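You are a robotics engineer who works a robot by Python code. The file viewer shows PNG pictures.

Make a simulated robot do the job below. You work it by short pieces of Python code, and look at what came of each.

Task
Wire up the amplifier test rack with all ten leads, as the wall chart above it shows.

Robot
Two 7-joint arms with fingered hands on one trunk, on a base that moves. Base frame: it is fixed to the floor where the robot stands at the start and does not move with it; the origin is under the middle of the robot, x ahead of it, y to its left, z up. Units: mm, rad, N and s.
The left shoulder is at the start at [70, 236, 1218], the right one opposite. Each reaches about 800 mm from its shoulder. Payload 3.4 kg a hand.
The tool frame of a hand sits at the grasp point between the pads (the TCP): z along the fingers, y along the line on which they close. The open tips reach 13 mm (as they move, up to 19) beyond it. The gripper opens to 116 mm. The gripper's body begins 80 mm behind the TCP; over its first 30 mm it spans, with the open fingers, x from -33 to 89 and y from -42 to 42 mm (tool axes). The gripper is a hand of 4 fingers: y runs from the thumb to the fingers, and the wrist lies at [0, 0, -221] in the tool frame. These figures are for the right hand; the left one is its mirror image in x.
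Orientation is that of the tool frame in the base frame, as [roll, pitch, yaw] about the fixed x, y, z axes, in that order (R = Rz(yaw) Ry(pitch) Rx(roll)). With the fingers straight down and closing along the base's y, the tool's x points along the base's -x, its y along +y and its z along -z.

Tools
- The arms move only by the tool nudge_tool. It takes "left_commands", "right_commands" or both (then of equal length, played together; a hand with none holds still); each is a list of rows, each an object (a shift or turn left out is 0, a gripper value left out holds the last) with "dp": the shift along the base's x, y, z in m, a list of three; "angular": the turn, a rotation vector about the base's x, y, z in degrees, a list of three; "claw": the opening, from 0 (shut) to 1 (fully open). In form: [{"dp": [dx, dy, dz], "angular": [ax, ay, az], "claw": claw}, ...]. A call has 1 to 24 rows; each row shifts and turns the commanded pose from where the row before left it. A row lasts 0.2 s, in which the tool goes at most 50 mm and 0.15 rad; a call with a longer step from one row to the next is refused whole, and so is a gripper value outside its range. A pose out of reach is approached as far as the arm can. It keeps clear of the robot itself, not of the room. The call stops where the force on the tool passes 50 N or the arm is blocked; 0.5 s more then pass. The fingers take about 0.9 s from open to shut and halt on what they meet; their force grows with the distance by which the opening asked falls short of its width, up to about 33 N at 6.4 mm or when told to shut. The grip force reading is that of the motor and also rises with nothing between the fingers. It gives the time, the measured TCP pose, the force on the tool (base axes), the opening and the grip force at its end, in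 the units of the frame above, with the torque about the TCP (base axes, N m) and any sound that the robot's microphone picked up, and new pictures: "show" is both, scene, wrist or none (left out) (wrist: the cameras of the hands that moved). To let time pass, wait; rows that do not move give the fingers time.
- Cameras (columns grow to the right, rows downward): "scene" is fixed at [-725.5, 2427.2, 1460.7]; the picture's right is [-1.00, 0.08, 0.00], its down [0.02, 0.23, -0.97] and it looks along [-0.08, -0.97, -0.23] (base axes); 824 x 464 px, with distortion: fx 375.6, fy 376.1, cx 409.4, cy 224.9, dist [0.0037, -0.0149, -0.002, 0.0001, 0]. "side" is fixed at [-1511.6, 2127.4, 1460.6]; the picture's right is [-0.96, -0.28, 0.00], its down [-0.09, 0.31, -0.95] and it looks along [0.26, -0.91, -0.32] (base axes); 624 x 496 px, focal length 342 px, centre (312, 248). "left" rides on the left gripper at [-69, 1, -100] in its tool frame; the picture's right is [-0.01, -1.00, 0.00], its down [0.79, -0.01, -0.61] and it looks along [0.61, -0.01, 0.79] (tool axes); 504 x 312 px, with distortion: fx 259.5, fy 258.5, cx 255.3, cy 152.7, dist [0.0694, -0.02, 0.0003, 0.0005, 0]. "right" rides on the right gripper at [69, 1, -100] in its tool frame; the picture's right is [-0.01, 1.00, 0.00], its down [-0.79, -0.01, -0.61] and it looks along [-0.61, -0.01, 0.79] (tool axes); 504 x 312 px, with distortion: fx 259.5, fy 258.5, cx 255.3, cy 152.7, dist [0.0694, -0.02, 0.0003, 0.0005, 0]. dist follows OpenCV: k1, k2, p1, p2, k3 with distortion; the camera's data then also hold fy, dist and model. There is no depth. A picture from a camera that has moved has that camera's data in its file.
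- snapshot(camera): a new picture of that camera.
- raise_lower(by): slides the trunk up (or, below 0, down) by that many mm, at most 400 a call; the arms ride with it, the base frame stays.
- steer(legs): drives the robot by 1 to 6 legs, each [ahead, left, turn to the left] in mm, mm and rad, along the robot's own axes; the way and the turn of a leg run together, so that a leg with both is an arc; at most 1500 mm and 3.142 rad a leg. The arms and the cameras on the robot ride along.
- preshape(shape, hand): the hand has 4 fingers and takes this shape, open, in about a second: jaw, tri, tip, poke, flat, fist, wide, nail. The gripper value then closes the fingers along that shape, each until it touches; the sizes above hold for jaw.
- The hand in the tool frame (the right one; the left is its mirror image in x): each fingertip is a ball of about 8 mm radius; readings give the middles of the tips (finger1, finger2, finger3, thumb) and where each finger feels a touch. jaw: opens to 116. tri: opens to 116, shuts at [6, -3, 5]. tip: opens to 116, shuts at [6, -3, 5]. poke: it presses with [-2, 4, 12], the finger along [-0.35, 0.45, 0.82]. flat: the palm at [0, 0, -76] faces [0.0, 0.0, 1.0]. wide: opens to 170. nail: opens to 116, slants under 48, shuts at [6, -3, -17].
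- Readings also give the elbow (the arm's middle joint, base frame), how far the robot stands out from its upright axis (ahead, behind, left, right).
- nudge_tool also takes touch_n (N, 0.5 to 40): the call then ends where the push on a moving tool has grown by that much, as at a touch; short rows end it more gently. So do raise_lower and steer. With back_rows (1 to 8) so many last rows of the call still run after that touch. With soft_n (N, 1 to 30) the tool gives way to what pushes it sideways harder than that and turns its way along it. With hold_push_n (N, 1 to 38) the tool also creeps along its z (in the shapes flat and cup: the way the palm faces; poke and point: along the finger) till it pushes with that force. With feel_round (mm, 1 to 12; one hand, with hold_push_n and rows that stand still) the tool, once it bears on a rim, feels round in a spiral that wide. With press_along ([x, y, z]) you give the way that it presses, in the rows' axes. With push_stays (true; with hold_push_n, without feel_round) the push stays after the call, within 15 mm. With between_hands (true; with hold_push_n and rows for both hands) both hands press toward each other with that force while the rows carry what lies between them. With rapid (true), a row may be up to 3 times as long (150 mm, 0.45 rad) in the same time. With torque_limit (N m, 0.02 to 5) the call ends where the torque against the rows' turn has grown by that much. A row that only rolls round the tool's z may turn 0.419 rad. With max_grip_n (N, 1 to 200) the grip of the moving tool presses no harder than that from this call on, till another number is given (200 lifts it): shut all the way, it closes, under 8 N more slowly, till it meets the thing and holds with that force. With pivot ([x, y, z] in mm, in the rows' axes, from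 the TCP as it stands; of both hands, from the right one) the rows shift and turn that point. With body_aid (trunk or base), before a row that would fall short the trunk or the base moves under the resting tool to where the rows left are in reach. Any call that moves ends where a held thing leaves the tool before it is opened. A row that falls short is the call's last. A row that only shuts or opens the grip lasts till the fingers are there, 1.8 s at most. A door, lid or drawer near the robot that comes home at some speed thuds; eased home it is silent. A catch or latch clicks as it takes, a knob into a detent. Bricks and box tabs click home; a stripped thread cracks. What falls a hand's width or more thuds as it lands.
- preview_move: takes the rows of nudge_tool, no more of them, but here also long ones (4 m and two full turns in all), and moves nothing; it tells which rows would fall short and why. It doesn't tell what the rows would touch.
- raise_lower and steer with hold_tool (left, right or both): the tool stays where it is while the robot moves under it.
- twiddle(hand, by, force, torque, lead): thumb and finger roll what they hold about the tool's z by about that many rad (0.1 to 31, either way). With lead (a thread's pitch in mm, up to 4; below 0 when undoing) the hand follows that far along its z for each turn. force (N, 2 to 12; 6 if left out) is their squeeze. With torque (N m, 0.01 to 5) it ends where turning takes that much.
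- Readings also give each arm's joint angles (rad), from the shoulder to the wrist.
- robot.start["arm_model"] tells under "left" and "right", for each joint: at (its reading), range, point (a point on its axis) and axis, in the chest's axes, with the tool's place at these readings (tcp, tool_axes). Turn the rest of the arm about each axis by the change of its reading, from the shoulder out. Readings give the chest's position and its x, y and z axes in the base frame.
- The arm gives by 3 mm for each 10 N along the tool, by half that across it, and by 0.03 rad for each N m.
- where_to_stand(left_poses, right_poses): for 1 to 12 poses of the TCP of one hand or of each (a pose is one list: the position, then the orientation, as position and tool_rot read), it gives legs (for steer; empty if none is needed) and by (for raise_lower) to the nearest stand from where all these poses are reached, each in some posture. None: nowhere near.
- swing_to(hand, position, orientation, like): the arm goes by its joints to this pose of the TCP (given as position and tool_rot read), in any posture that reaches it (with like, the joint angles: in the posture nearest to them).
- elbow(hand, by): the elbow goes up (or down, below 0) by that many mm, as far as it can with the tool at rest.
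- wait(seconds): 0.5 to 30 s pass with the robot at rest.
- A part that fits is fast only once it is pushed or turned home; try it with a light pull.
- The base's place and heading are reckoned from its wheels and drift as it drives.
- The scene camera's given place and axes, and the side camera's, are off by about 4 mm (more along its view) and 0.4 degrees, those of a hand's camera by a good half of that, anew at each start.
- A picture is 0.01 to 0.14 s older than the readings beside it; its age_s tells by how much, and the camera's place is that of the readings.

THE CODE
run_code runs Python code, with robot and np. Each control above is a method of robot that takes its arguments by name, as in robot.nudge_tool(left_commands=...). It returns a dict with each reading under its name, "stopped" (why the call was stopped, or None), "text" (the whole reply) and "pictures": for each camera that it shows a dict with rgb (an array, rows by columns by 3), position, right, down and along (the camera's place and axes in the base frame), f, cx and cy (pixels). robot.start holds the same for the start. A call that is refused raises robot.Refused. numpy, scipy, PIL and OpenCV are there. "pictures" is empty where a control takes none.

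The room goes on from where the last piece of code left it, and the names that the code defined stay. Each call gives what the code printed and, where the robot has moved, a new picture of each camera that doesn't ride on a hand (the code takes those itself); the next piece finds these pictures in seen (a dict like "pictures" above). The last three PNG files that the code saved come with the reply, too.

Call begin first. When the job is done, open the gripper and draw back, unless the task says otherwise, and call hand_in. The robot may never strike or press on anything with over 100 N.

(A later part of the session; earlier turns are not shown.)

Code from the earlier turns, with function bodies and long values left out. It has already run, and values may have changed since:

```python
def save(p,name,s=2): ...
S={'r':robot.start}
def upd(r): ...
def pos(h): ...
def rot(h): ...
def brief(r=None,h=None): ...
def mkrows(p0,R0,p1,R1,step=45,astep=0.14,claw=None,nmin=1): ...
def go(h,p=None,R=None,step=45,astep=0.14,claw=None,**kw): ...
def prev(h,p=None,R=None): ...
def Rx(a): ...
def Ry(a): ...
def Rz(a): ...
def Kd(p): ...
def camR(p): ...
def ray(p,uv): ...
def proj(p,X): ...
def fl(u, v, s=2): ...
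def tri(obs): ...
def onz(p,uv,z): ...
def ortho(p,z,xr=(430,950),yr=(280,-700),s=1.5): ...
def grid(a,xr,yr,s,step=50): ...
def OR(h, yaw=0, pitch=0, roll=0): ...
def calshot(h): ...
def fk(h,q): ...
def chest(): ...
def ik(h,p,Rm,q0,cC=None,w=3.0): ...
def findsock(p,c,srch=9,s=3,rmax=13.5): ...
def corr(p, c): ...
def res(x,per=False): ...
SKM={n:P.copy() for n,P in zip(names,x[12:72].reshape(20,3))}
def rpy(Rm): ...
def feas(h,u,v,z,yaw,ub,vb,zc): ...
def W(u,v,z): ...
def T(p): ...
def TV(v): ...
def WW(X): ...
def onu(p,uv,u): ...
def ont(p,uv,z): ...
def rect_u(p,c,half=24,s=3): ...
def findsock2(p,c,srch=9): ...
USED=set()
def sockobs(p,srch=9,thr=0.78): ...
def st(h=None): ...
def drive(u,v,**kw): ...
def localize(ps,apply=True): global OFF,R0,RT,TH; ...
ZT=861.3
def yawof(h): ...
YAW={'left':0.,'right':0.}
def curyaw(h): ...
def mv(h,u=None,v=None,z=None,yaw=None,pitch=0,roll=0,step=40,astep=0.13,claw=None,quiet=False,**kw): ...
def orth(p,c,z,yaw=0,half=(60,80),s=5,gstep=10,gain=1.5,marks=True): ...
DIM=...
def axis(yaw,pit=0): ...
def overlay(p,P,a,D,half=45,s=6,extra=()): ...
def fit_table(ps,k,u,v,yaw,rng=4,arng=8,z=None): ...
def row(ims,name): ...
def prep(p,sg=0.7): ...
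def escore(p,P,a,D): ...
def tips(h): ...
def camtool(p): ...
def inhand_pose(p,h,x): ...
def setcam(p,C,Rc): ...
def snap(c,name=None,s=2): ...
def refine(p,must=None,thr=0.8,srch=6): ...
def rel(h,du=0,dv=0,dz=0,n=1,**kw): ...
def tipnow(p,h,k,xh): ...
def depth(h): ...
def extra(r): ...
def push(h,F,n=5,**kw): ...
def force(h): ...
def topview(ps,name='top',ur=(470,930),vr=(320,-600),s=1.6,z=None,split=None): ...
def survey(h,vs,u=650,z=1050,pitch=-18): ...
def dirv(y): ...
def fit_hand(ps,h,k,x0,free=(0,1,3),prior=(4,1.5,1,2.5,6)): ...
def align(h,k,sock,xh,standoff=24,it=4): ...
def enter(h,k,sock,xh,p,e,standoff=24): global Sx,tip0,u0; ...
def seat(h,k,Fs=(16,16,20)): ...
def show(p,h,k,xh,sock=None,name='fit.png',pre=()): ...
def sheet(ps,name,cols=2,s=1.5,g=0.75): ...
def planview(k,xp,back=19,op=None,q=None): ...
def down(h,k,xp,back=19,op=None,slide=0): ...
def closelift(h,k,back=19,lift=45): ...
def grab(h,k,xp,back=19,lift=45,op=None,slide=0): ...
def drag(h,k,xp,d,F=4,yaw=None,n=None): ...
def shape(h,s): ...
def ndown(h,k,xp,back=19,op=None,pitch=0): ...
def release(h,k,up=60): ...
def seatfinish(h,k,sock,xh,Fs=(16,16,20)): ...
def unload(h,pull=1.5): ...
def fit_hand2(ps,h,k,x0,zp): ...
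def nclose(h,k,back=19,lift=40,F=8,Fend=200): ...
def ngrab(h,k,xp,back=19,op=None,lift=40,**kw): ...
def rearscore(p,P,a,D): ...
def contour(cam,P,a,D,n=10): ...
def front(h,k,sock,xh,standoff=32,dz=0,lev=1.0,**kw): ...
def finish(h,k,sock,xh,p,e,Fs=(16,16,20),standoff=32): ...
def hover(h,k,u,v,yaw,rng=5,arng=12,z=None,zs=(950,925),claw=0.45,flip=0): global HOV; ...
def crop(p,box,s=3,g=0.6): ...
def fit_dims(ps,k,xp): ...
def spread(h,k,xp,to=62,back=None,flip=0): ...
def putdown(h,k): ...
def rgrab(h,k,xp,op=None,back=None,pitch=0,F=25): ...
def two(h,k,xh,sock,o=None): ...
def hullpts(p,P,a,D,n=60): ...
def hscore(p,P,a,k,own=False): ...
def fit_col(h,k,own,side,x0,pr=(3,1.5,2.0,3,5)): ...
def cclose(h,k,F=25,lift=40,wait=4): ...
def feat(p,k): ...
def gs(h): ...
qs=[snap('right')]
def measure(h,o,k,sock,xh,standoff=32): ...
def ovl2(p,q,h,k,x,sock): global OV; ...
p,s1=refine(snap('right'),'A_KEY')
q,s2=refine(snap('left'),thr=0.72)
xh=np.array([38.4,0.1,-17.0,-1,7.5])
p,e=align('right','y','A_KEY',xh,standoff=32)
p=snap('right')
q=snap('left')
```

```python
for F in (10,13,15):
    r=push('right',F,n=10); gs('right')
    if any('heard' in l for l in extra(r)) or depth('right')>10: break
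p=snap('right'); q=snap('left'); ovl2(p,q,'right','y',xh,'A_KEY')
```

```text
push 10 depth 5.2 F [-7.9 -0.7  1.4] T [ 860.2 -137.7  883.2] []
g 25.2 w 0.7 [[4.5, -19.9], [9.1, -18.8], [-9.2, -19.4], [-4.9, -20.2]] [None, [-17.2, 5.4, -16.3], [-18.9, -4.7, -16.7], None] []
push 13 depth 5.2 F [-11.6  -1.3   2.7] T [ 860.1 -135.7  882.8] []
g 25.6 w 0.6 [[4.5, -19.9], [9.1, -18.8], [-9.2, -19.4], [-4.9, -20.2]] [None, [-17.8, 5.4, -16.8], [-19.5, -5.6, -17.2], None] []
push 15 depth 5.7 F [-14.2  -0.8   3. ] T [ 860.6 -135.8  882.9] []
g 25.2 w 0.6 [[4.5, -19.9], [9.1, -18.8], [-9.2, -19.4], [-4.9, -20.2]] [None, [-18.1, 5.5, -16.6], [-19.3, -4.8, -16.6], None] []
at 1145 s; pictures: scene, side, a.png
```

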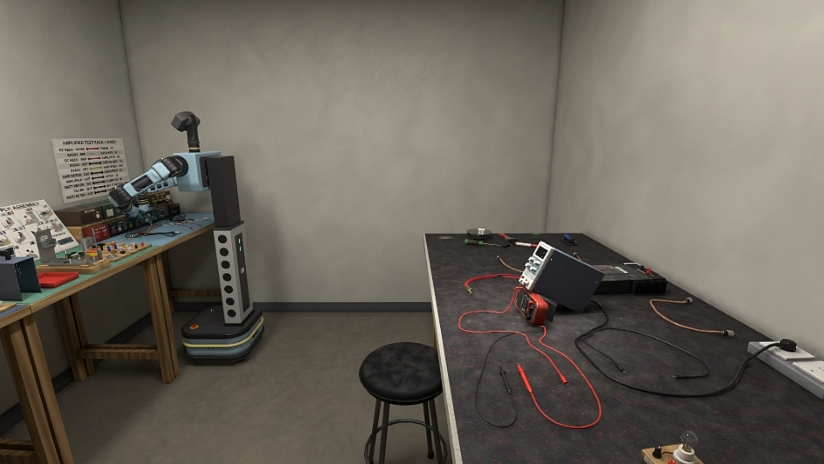

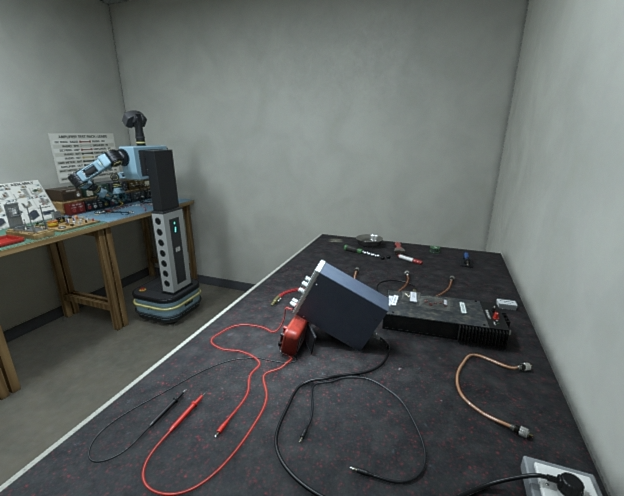

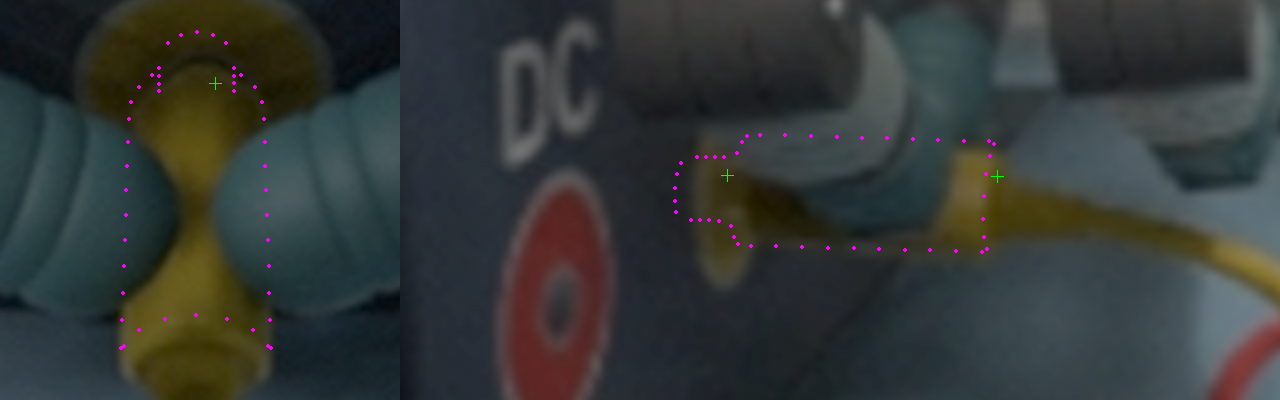

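```python
upd(robot.nudge_tool(right_commands=[{'claw':0}],max_grip_n=200)); gs('right'); print(S['r']['right_torque'])
for F in (17,20):
    r=push('right',F,n=10); gs('right'); print(S['r']['right_torque'])
    if any('heard' in l for l in extra(r)) or depth('right')>9: break
p=snap('right'); q=snap('left'); ovl2(p,q,'right','y',xh,'A_KEY'); sheet([p,q],'b.png')
```

```text
g 33.7 w 0.7 [[4.5, -19.9], [9.1, -18.8], [-9.2, -19.4], [-4.9, -20.2]] [None, [-16.6, 5.0, -15.4], [-18.9, -4.8, -16.1], None] []
[-0.02, -0.3, -0.04]
push 17 depth 10.2 F [-14.1  -1.4   3.8] T [ 865.1 -137.1  882.9] ['heard: snap']
g 33.3 w 0.7 [[4.5, -19.9], [9.1, -18.8], [-9.2, -19.4], [-4.9, -20.2]] [None, [-17.9, 4.5, -15.4], [-20.1, -4.9, -15.8], None] ['heard: snap']
[0.05, -0.26, -0.08]
at 1148 s; pictures: scene, side, a.png, b.png
```

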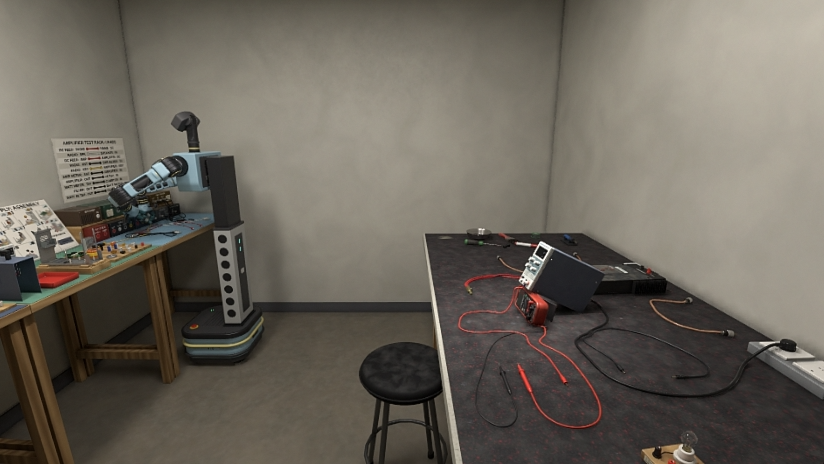

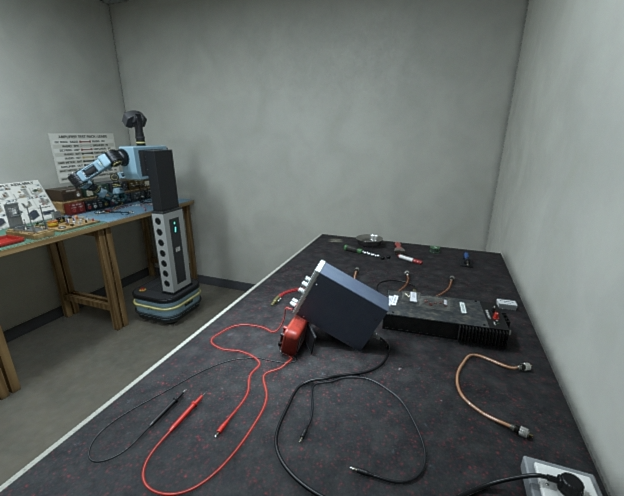

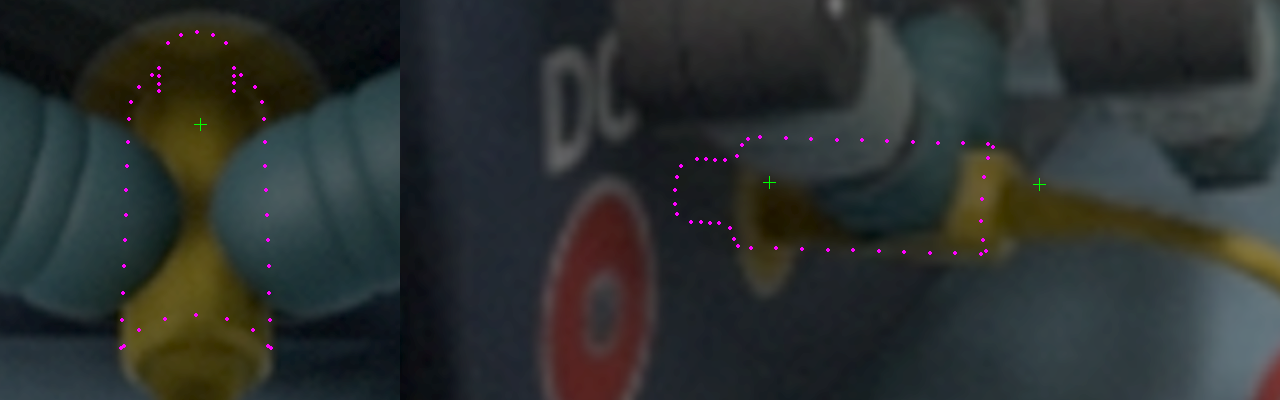

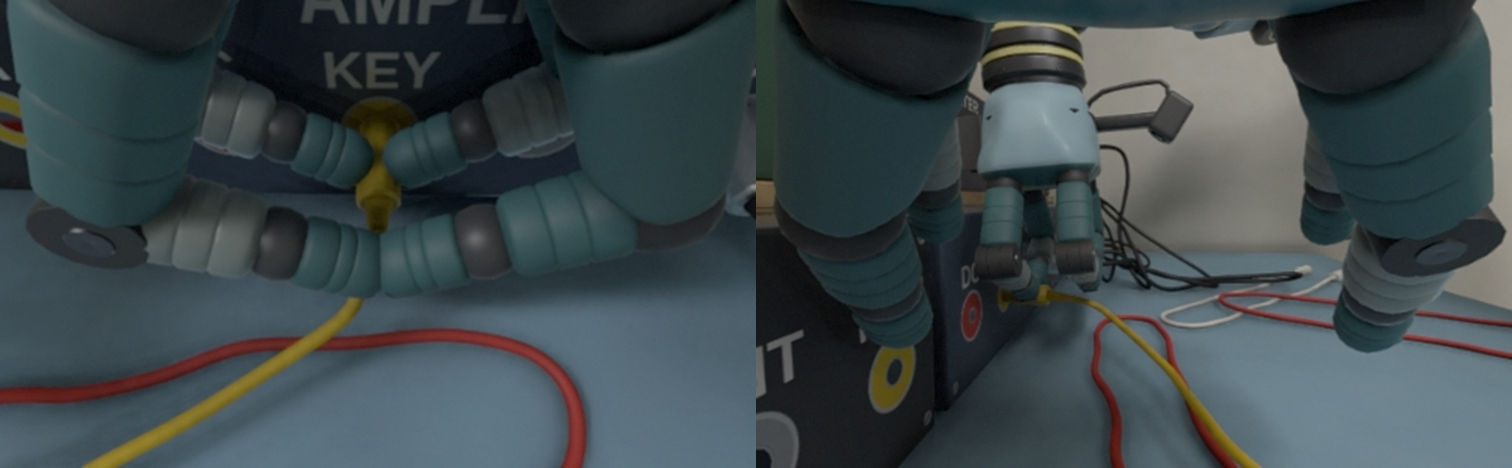

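```python
print(unload('right')); USED.add('A_KEY'); release('right','y'); q=snap('left')
mv('right',760,-280,1060,yaw=0)
mv('left',790,80,1020,yaw=-90,pitch=20); mv('left',720,130,1060,yaw=0)
SL=survey('left',[140],z=1060,u=620); topview(SL,ur=(520,930),vr=(330,-130),s=2)
```

```text
pull [ 3.5 -0.8  2.1] depth 8.6
push 8 depth 9.0 F [-7.3 -1.2  2.4] T [ 863.9 -138.3  885.1] []
True
at 1173 s; pictures: scene, side, top.png
```

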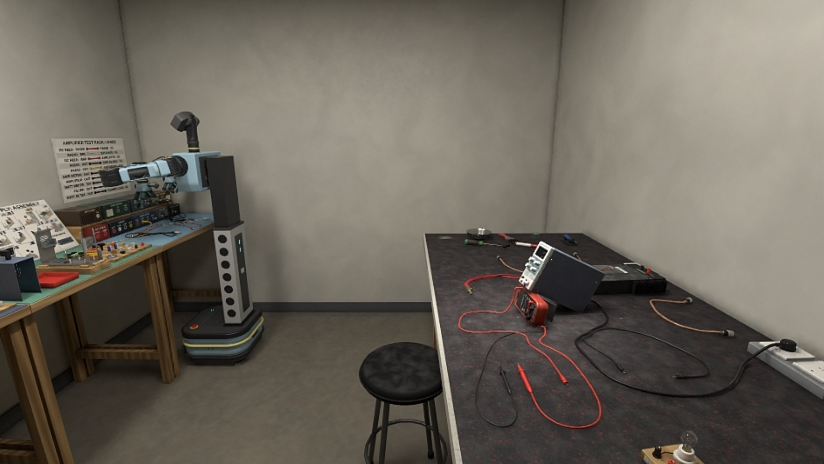

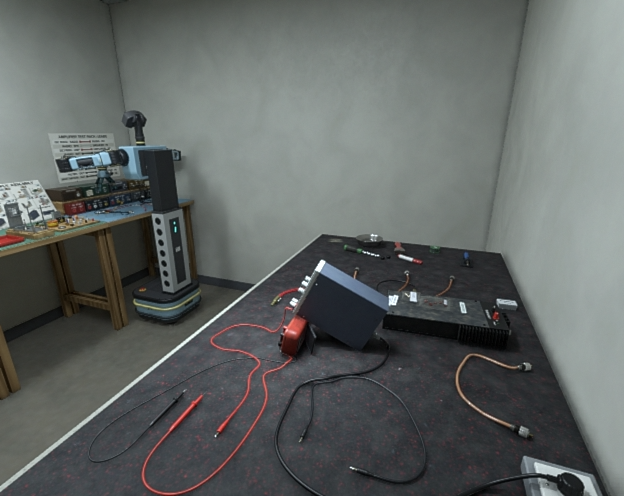

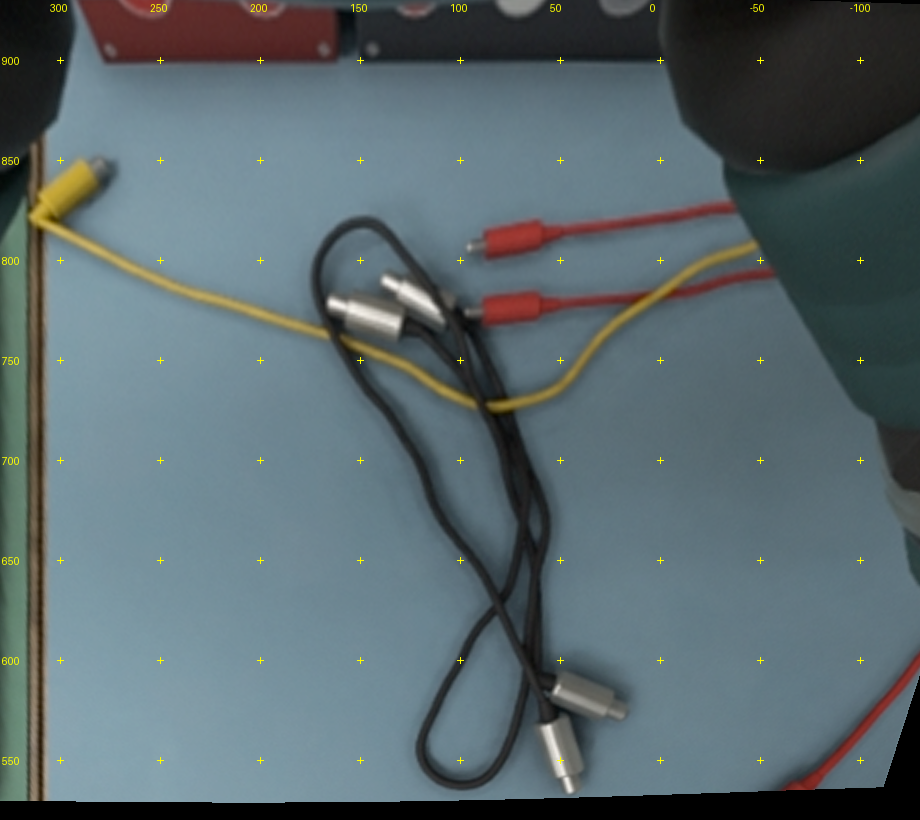

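```python
mv('left',790,290,1000,yaw=0,claw=0.8); qa=snap('left')
xp=hover('left','y',838,295,-47,rng=4,arng=8,zs=(960,935))
row([HOV[0],orth(qa,(830,320),ZT+4,0,half=(66,80),s=3,gain=1.1),planview('y',xp)],'a.png'); st('left')
```

```text
plug centre [834.6 294.1 -49.7] score 6.83
plug centre [834.5 294.5 -50.2] score 7.01
left T [819.6 312.7 935.9] elb [ 567.  463. 1242.] F [ 0.5 -0.5  1.2] w 51.4 g 0.0 q [ 1.22  1.11 -1.54  1.74  1.36 -1.32 -1.8 ]
t 1180.0 stop None chest z 1289.8
at 1180 s; pictures: scene, side, a.png
```

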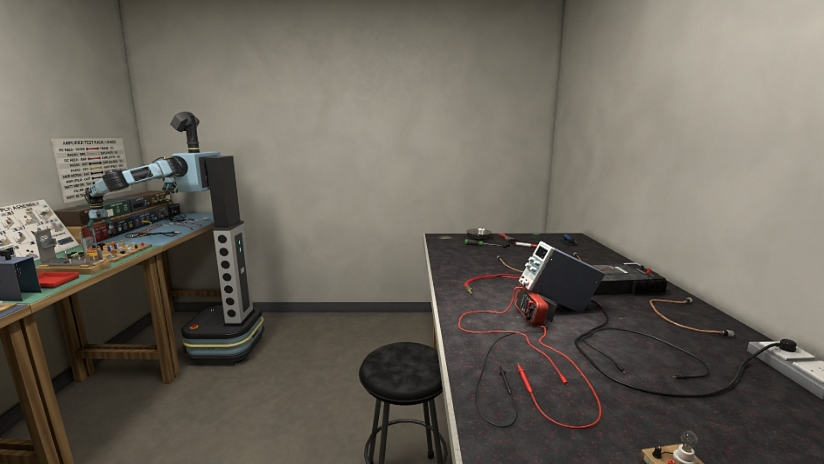

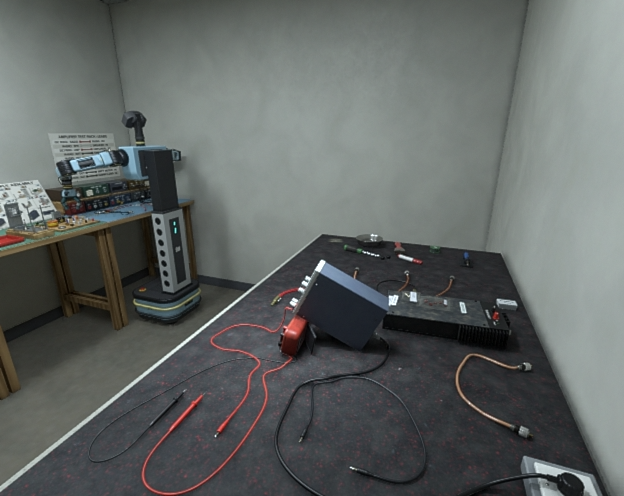

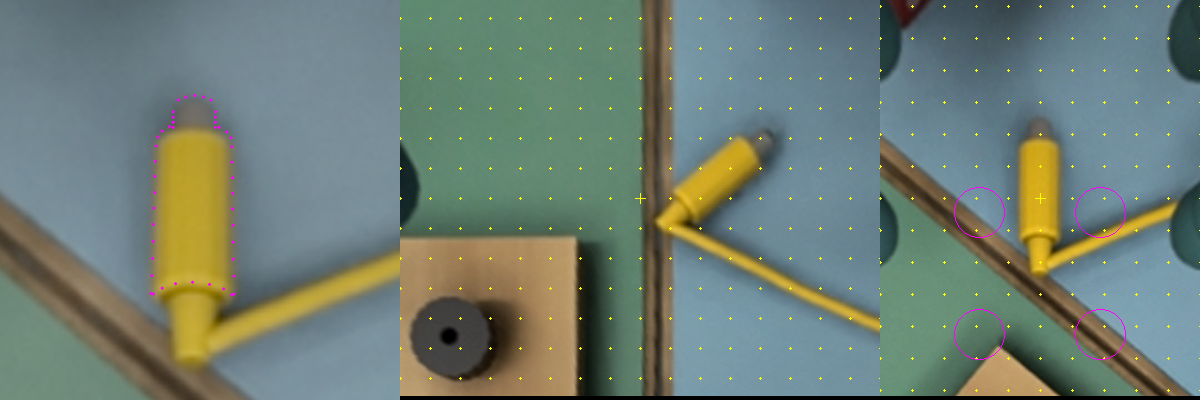

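```python
mv('left',815,290,980,yaw=90,claw=0.05)
mv('left',828,302,910,yaw=90,pitch=-8,claw=0.05); qa=snap('left')
r=mv('left',828,302,888,yaw=90,pitch=-8,step=8,touch_n=3)
r=rel('left',dz=-16,n=8,touch_n=2.5); st('left'); rel('left',dz=1.8)
r=rel('left',du=-12,dv=-62,n=14,touch_n=4); st('left')
rel('left',dv=4,dz=35,n=3); mv('left',790,260,990,yaw=0,claw=0.8); q=snap('left')
row([orth(q,(820,250),ZT+6,0,half=(70,100),s=3,gain=1.1)],'a.png')
```

```text
left T [827.2 301.6 883.4] elb [ 564.  456. 1213.] F [0.8 0.3 0.2] w 5.7 g 0.1 q [ 1.04  1.06 -1.45  1.57  1.43 -1.16  0.5 ]
t 1188.4 stop stopped in row 4 (left hand): the force on the tool changed by as much as was asked; the commanded pose now lies on the row's line, as far along as the tool got chest z 1291.0
left T [822.  275.2 887.9] elb [ 569.  452. 1210.] F [ 0.9 -0.   3.5] w 5.4 g 0.1 q [ 1.03  1.03 -1.44  1.64  1.38 -1.17  0.59]
t 1191.3 stop stopped in row 9 (left hand): the force on the tool changed by as much as was asked; the commanded pose now lies on the row's line, as far along as the tool got chest z 1291.1
at 1196 s; pictures: scene, side, a.png
```

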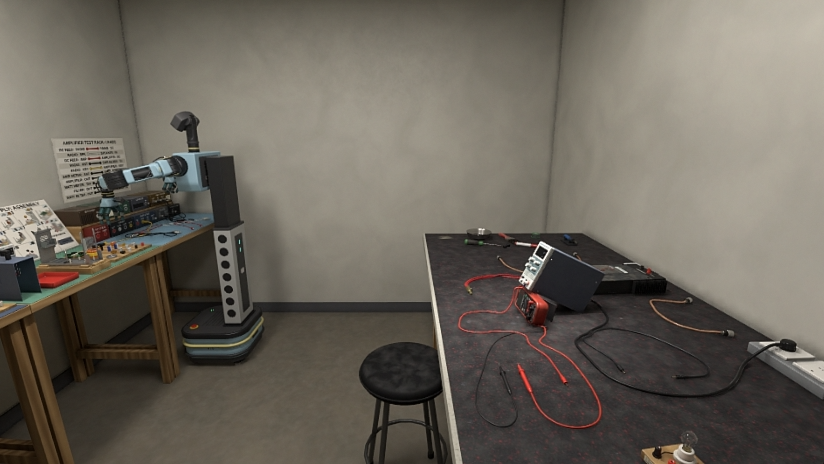

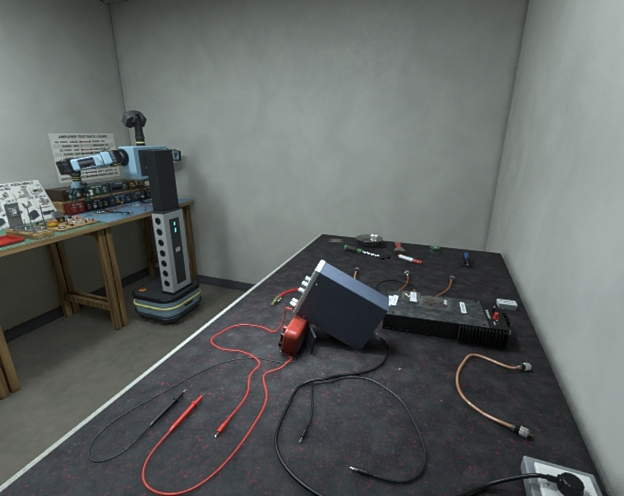

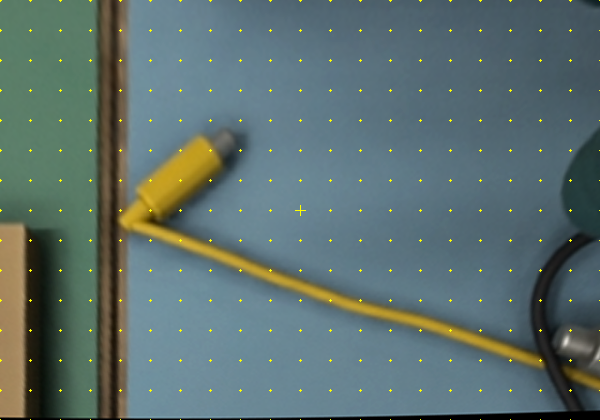

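```python
xp=hover('left','y',830,290,-48,rng=4,arng=8,zs=(960,935))
shape('left','nail'); upd(robot.nudge_tool(left_commands=[{'claw':0.18}]))
D=DIM['y']; c=xp[:2]+dirv(xp[2])*(D['L']/2-12-24.8)
mv('left',c[0],c[1],905,yaw=xp[2],pitch=-24,step=15,touch_n=3)
r=mv('left',c[0],c[1],875,yaw=xp[2],pitch=-24,step=6,touch_n=3)
r=rel('left',dz=-20,n=10,touch_n=2.5); st('left'); gs('left'); qa=snap('left')
upd(robot.nudge_tool(left_commands=[{'claw':0}]+[{'dp':[0,0,0]}]*4,max_grip_n=10,hold_push_n=3,press_along=[0,0,-1])); gs('left')
rel('left',dz=12,n=3); upd(robot.nudge_tool(left_commands=[{'claw':0}],max_grip_n=20)); gs('left'); qb=snap('left')
sheet([qa,qb],'a.png',s=1)
```

```text
plug centre [831.1 290.1 -49.6] score 6.69
plug centre [830.6 290.3 -49.3] score 6.73
left T [815.3 308.  862.5] elb [ 636.  385. 1192.] F [-0.1 -0.4 -0.1] w 20.7 g 0.1 q [ 1.16  0.7  -1.66  1.3   1.26 -1.57 -1.76]
t 1208.9 stop stopped in row 8 (left hand): the force on the tool changed by as much as was asked; the commanded pose now lies on the row's line, as far along as the tool got chest z 1286.4
g 0.1 w 20.7 [[17.4, -17.2], [18.6, -16.8], [-18.2, -17.5], [-18.1, -17.2]] None ["stopped in row 8 (left hand): the force on the tool changed by as much as was asked; the commanded pose now lies on the row's line, as far along as the tool got"]
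g 10.6 w 1.4 [[6.0, -19.3], [10.5, -17.9], [-11.3, -17.1], [-6.6, -19.3]] [None, [18.5, 5.0, -16.9], [19.5, -7.2, -15.7], None] []
g 20.4 w 0.6 [[4.7, -20.3], [11.0, -17.7], [-10.3, -17.6], [-4.9, -20.1]] [None, [19.8, 4.9, -16.8], [18.8, -5.0, -15.9], None] []
at 1212 s; pictures: scene, side, a.png
```

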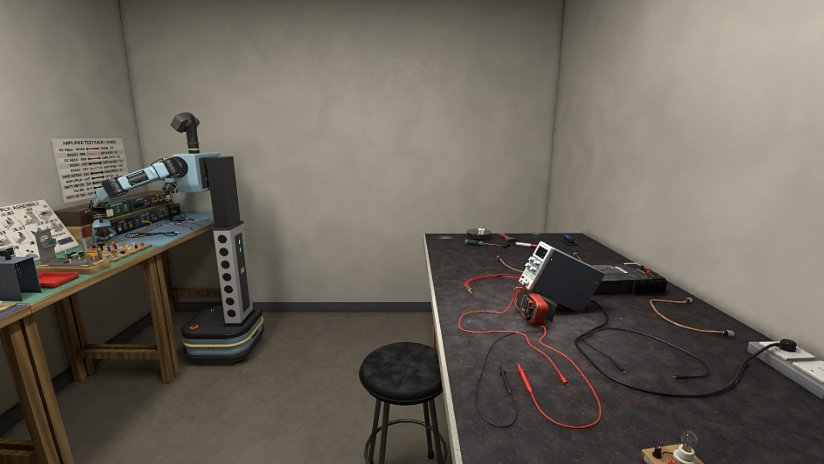

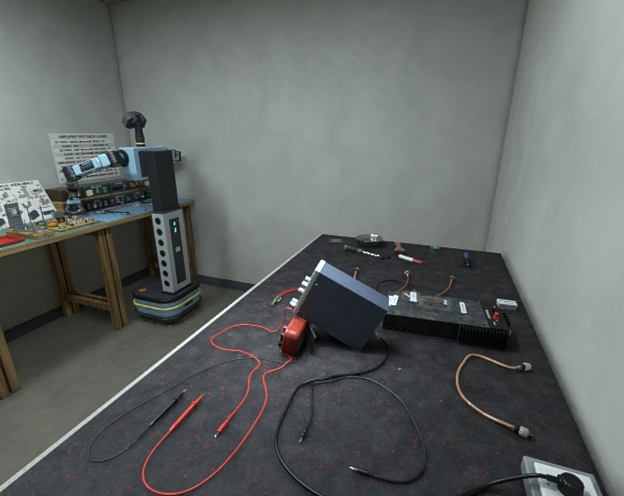

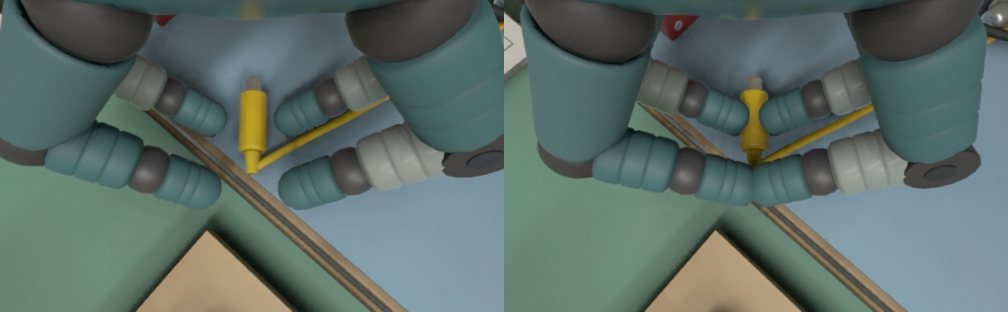

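```python
import inspect
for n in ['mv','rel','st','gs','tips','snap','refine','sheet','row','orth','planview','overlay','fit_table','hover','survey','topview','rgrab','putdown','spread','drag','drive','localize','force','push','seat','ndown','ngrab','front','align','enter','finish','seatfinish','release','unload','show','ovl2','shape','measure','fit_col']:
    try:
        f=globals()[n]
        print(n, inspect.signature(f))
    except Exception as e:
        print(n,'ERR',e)
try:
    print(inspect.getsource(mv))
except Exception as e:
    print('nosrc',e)
print(DIM); print(USED)
```

```text
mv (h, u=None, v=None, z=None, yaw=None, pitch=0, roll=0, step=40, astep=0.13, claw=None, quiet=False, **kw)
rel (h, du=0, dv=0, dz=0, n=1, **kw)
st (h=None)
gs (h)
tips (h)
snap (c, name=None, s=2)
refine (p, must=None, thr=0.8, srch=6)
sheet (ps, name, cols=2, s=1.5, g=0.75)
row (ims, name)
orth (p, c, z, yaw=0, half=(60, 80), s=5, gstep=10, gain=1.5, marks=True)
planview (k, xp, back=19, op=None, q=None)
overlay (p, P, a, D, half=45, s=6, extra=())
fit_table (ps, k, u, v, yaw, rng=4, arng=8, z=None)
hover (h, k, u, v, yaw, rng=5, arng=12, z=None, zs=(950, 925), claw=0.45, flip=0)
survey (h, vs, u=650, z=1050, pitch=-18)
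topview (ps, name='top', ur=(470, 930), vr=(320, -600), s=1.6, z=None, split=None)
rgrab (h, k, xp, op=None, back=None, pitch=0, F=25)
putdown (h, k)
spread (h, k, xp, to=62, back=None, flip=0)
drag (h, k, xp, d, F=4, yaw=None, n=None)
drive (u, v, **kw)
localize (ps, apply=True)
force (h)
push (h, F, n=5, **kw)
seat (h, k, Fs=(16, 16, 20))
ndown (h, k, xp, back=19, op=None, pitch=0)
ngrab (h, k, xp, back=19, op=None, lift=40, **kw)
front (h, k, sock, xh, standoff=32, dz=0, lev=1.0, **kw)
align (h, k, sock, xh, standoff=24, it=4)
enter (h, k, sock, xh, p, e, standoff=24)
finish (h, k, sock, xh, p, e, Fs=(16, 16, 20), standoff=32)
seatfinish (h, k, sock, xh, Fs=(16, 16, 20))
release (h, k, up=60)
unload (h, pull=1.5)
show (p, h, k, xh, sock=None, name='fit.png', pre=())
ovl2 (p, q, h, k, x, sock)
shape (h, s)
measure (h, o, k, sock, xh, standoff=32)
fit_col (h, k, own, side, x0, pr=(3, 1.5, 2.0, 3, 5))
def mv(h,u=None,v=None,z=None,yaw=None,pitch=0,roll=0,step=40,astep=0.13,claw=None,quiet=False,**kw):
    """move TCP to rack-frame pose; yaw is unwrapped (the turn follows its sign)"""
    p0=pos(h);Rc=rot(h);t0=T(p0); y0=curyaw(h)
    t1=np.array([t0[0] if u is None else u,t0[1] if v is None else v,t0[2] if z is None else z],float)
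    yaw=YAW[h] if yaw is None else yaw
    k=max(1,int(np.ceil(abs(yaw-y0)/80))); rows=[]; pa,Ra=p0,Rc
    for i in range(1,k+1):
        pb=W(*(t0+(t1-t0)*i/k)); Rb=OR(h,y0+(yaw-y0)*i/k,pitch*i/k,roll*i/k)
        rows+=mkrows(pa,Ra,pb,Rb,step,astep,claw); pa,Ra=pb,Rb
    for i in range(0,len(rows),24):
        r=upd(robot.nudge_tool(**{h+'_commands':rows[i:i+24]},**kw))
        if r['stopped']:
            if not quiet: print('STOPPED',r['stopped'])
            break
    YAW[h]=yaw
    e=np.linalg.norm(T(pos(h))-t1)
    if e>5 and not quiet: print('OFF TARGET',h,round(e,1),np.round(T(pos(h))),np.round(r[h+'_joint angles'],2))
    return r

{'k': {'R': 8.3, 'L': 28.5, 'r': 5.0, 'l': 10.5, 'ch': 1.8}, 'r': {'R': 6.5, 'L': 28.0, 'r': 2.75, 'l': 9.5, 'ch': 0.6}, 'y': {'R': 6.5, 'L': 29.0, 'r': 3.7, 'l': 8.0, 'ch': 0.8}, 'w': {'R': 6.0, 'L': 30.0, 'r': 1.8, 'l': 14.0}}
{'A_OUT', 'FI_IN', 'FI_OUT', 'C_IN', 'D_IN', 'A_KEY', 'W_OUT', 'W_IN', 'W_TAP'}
at 1212 s; pictures: none, as the robot has not moved
```

```python
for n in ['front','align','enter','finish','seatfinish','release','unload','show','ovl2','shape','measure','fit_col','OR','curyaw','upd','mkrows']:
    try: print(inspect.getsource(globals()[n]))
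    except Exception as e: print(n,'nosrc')
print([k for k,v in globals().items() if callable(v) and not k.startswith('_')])
p=snap('left'); q=snap('right'); s1=snap('scene')
sheet([p,q],'a.png')
```

```text
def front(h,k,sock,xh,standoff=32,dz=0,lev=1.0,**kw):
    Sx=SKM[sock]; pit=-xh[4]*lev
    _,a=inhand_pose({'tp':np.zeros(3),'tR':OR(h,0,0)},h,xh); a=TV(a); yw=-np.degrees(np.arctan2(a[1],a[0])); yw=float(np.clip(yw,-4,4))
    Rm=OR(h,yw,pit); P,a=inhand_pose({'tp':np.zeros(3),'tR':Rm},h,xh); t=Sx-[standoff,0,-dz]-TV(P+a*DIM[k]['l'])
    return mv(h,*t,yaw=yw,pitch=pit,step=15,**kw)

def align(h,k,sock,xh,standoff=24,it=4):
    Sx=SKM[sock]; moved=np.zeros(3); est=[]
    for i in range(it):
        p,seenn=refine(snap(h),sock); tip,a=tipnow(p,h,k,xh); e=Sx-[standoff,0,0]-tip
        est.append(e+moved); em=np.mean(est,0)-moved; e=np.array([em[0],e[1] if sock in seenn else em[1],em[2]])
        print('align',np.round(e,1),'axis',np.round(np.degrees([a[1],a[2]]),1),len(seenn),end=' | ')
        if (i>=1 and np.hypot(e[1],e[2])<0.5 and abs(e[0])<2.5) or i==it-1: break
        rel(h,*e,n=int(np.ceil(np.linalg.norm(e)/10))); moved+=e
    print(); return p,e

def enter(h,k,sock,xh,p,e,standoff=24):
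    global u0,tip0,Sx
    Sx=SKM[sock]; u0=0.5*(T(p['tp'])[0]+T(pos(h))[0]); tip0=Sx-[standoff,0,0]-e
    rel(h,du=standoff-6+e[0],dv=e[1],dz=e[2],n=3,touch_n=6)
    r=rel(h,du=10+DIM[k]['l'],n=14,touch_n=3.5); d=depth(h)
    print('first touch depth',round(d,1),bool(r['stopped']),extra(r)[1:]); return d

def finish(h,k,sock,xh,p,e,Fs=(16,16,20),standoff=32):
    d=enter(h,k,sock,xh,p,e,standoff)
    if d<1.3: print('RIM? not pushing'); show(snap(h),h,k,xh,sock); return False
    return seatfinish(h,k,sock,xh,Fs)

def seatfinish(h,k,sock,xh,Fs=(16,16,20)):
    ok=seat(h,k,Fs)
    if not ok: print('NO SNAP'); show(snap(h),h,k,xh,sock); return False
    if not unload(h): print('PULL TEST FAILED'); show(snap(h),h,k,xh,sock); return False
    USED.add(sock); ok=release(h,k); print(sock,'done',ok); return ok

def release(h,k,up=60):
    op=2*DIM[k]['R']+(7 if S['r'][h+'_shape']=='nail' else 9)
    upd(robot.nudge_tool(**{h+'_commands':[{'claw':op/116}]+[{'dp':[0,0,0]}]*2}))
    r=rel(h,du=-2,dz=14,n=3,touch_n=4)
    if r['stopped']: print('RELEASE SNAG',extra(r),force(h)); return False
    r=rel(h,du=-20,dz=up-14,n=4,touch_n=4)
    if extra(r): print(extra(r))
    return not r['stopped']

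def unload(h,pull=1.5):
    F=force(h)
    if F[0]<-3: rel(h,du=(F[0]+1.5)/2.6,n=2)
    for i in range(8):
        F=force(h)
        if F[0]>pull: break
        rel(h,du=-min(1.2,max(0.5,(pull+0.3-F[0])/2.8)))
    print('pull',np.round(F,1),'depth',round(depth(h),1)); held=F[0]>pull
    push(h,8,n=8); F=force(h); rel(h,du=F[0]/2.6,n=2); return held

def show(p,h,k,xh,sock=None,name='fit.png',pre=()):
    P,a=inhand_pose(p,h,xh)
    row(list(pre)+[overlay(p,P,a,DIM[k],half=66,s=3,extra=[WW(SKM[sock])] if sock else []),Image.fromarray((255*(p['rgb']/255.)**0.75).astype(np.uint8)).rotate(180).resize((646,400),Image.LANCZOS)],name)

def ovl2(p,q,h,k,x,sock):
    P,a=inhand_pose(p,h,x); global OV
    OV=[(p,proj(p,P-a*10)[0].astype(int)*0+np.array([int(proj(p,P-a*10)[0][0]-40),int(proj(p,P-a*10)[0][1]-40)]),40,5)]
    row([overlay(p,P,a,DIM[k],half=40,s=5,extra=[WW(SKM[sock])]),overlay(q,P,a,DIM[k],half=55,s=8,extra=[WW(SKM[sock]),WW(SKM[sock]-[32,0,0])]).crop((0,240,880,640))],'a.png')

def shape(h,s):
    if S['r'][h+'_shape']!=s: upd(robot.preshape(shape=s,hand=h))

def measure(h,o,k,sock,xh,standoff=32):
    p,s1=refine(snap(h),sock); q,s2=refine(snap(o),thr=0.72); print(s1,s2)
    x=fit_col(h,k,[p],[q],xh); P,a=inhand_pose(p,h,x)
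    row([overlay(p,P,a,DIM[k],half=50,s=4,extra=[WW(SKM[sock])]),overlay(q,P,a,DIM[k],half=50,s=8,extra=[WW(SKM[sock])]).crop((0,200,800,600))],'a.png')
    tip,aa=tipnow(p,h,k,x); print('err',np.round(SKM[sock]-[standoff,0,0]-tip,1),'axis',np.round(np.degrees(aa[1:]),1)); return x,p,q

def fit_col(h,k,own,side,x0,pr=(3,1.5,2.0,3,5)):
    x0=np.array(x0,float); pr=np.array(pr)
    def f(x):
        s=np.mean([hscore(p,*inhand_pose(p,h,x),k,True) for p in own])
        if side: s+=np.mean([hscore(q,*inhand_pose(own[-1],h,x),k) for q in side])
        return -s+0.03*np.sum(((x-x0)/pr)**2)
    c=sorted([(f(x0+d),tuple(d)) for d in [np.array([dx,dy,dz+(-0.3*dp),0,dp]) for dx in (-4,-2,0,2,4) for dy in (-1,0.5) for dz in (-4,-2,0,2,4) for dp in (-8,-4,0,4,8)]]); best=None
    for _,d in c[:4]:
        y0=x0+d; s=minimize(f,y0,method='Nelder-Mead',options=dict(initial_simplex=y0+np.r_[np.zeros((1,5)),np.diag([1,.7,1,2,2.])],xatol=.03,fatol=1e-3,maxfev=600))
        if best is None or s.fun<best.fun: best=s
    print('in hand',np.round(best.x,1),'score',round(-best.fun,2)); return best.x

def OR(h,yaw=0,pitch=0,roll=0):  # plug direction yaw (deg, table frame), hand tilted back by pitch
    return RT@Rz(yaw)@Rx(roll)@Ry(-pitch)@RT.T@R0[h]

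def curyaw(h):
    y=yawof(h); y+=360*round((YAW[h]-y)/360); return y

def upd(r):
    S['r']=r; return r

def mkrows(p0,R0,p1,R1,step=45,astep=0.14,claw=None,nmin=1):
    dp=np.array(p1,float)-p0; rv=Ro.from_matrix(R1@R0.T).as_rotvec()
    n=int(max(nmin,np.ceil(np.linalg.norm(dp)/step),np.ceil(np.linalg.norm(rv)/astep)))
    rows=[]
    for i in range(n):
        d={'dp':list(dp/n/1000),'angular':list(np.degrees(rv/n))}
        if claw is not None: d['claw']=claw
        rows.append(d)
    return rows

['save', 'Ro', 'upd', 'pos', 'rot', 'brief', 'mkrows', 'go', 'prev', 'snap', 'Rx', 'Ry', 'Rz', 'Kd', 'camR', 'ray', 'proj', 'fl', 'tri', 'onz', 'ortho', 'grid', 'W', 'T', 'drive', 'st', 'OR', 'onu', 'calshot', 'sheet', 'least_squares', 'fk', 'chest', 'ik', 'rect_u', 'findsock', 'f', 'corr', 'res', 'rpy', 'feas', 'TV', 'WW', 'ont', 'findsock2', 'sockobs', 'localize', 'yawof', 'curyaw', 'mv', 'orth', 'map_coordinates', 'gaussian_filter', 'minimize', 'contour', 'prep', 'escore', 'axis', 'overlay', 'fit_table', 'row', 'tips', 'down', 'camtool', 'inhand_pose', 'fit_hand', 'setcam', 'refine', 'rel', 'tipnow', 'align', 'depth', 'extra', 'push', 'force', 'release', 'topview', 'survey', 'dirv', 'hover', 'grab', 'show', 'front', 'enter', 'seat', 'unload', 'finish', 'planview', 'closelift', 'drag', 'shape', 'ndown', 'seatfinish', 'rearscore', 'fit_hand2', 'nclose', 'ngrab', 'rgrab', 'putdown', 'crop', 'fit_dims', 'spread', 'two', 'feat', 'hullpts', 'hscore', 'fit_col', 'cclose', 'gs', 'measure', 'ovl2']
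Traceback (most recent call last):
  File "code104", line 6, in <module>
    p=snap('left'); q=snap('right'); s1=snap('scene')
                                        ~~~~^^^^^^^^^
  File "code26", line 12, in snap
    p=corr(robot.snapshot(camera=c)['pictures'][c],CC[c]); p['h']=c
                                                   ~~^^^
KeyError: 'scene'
at 1212 s; pictures: none, as the robot has not moved
```

```python
sheet([p,q],'a.png')
```

```text
at 1212 s; pictures: a.png
```

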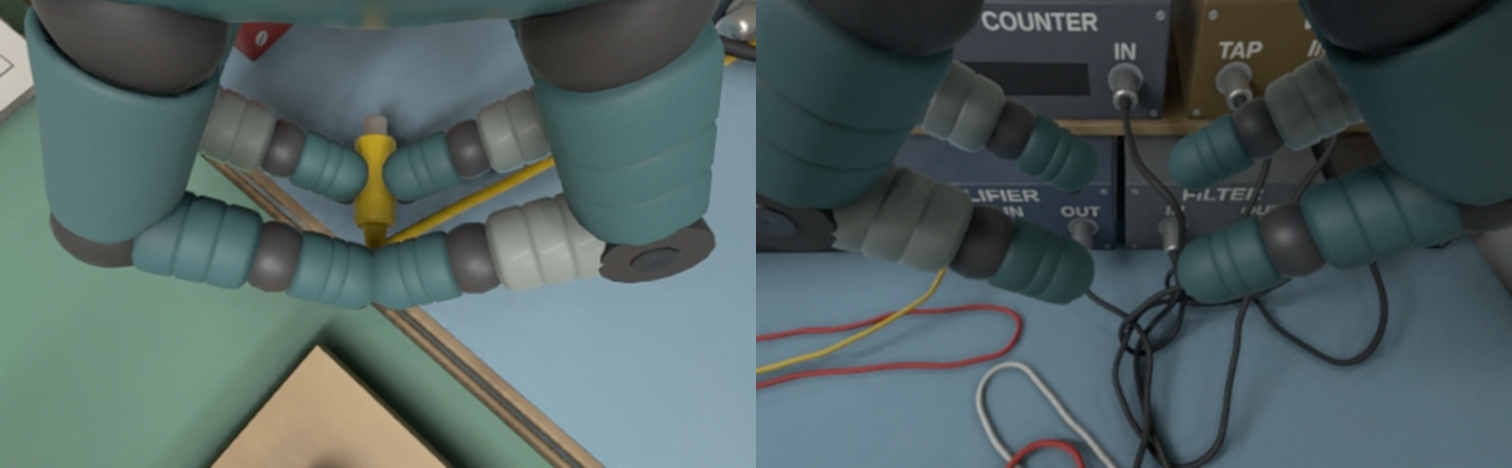

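```python
h='left'
st(h); gs(h)
rel(h,dz=25,n=3,touch_n=4)
def mvp(h,u=None,v=None,z=None,yaw=None,pitch=0,p0=None,step=15,astep=0.08,**kw):
    """like mv, but keeps the pitch through a long turn"""
    t0=T(pos(h)); y0=curyaw(h); yaw=YAW[h] if yaw is None else yaw
    t1=np.array([t0[0] if u is None else u,t0[1] if v is None else v,t0[2] if z is None else z],float)
    k=max(1,int(np.ceil(abs(yaw-y0)/45)))
    for i in range(1,k+1):
        r=mv(h,*(t0+(t1-t0)*i/k),yaw=y0+(yaw-y0)*i/k,pitch=pitch,step=step,astep=astep,**kw)
        if r['stopped']: break
    return r
mvp(h,775,235,900,yaw=50,pitch=-24,touch_n=4)
st(h); gs(h)
p=snap('left'); 
mv('right',700,-150,1060,yaw=40,pitch=0); q=snap('right')
sheet([p,q],'a.png')
```

```text
left T [816.1 308.1 872.5] elb [ 637.  389. 1198.] F [-0.4  0.3 -0.2] w 0.6 g 20.4 q [ 1.18  0.71 -1.64  1.32  1.26 -1.59 -1.76]
t 1212.2 stop None chest z 1286.4
g 20.4 w 0.6 [[4.7, -20.3], [11.0, -17.7], [-10.3, -17.6], [-4.9, -20.1]] [None, [19.8, 4.9, -16.8], [18.8, -5.0, -15.9], None] []
left T [774.3 235.2 899.9] elb [ 574.  445. 1195.] F [0.2 0.4 2. ] w 1.3 g 19.5 q [ 0.99  0.99 -1.37  1.58  1.67 -1.35 -0.2 ]
t 1220.2 stop None chest z 1285.8
g 19.5 w 1.3 [[4.7, -20.3], [11.0, -17.7], [-10.3, -17.6], [-4.9, -20.1]] [None, [17.5, 4.5, -14.5], [17.7, -5.2, -15.0], None] []
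at 1222 s; pictures: scene, side, a.png
```

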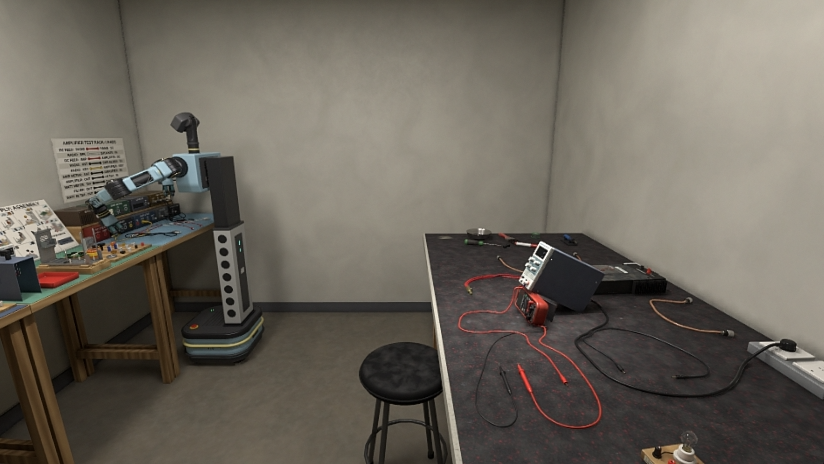

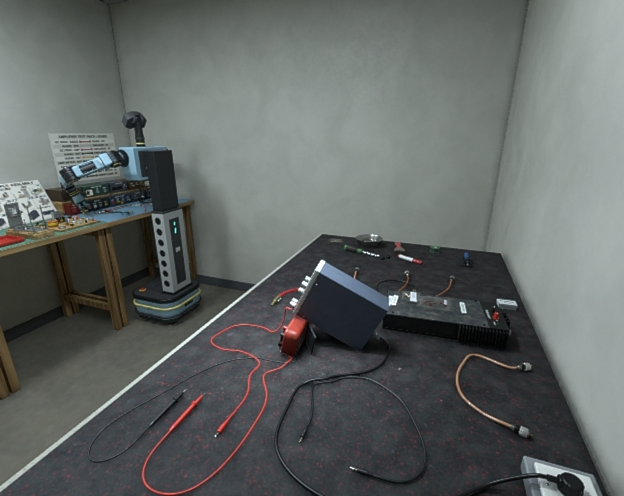

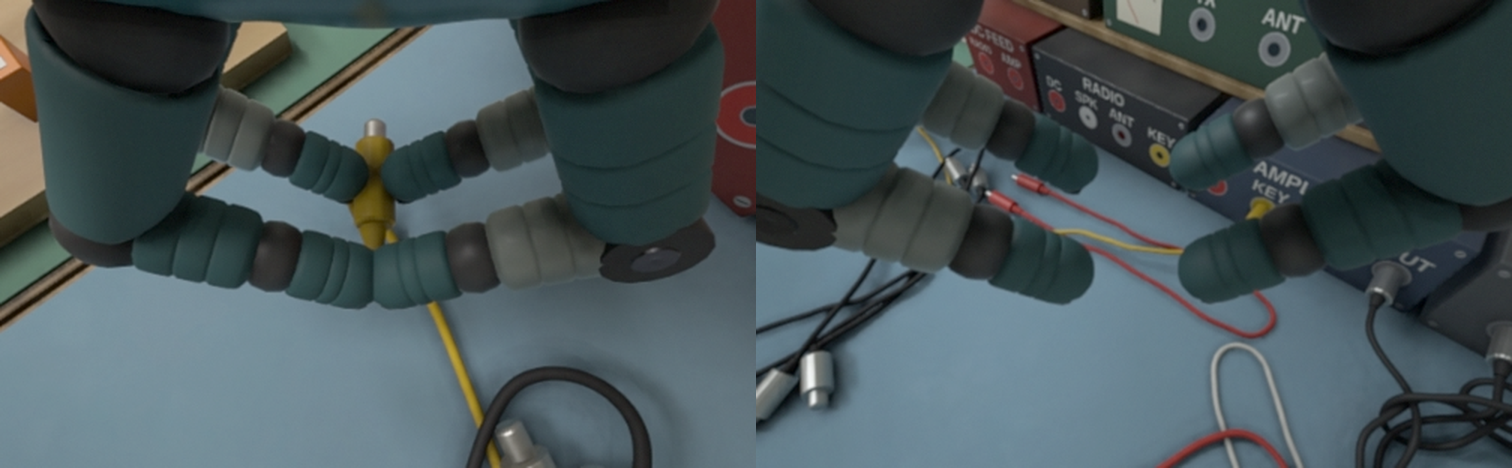

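```python
h='left'
mv('right',760,-280,1060,yaw=0)
mv(h,775,232,880,yaw=50,pitch=-24,step=10,touch_n=4)
r=rel(h,dz=-22,n=9,touch_n=2.5); st(h)
upd(robot.nudge_tool(left_commands=[{'claw':23/116}]+[{'dp':[0,0,0]}]*2,max_grip_n=200)); rel(h,dz=45,n=4)
mv(h,775,232,950,yaw=50,claw=0.45)
p=snap(h); im=orth(p,(790,250),ZT+6,0,half=(60,80),s=4); row([im,crop(p,(0,0,504,312),1.4,0.75)],'a.png')
```

```text
left T [776.  230.5 867.2] elb [ 584.  434. 1181.] F [-1.2 -0.5  2.5] w 0.9 g 19.8 q [ 0.94  0.93 -1.38  1.51  1.64 -1.3  -0.24]
t 1227.2 stop stopped in row 8 (left hand): the force on the tool changed by as much as was asked; the commanded pose now lies on the row's line, as far along as the tool got chest z 1285.8
at 1231 s; pictures: scene, side, a.png
```

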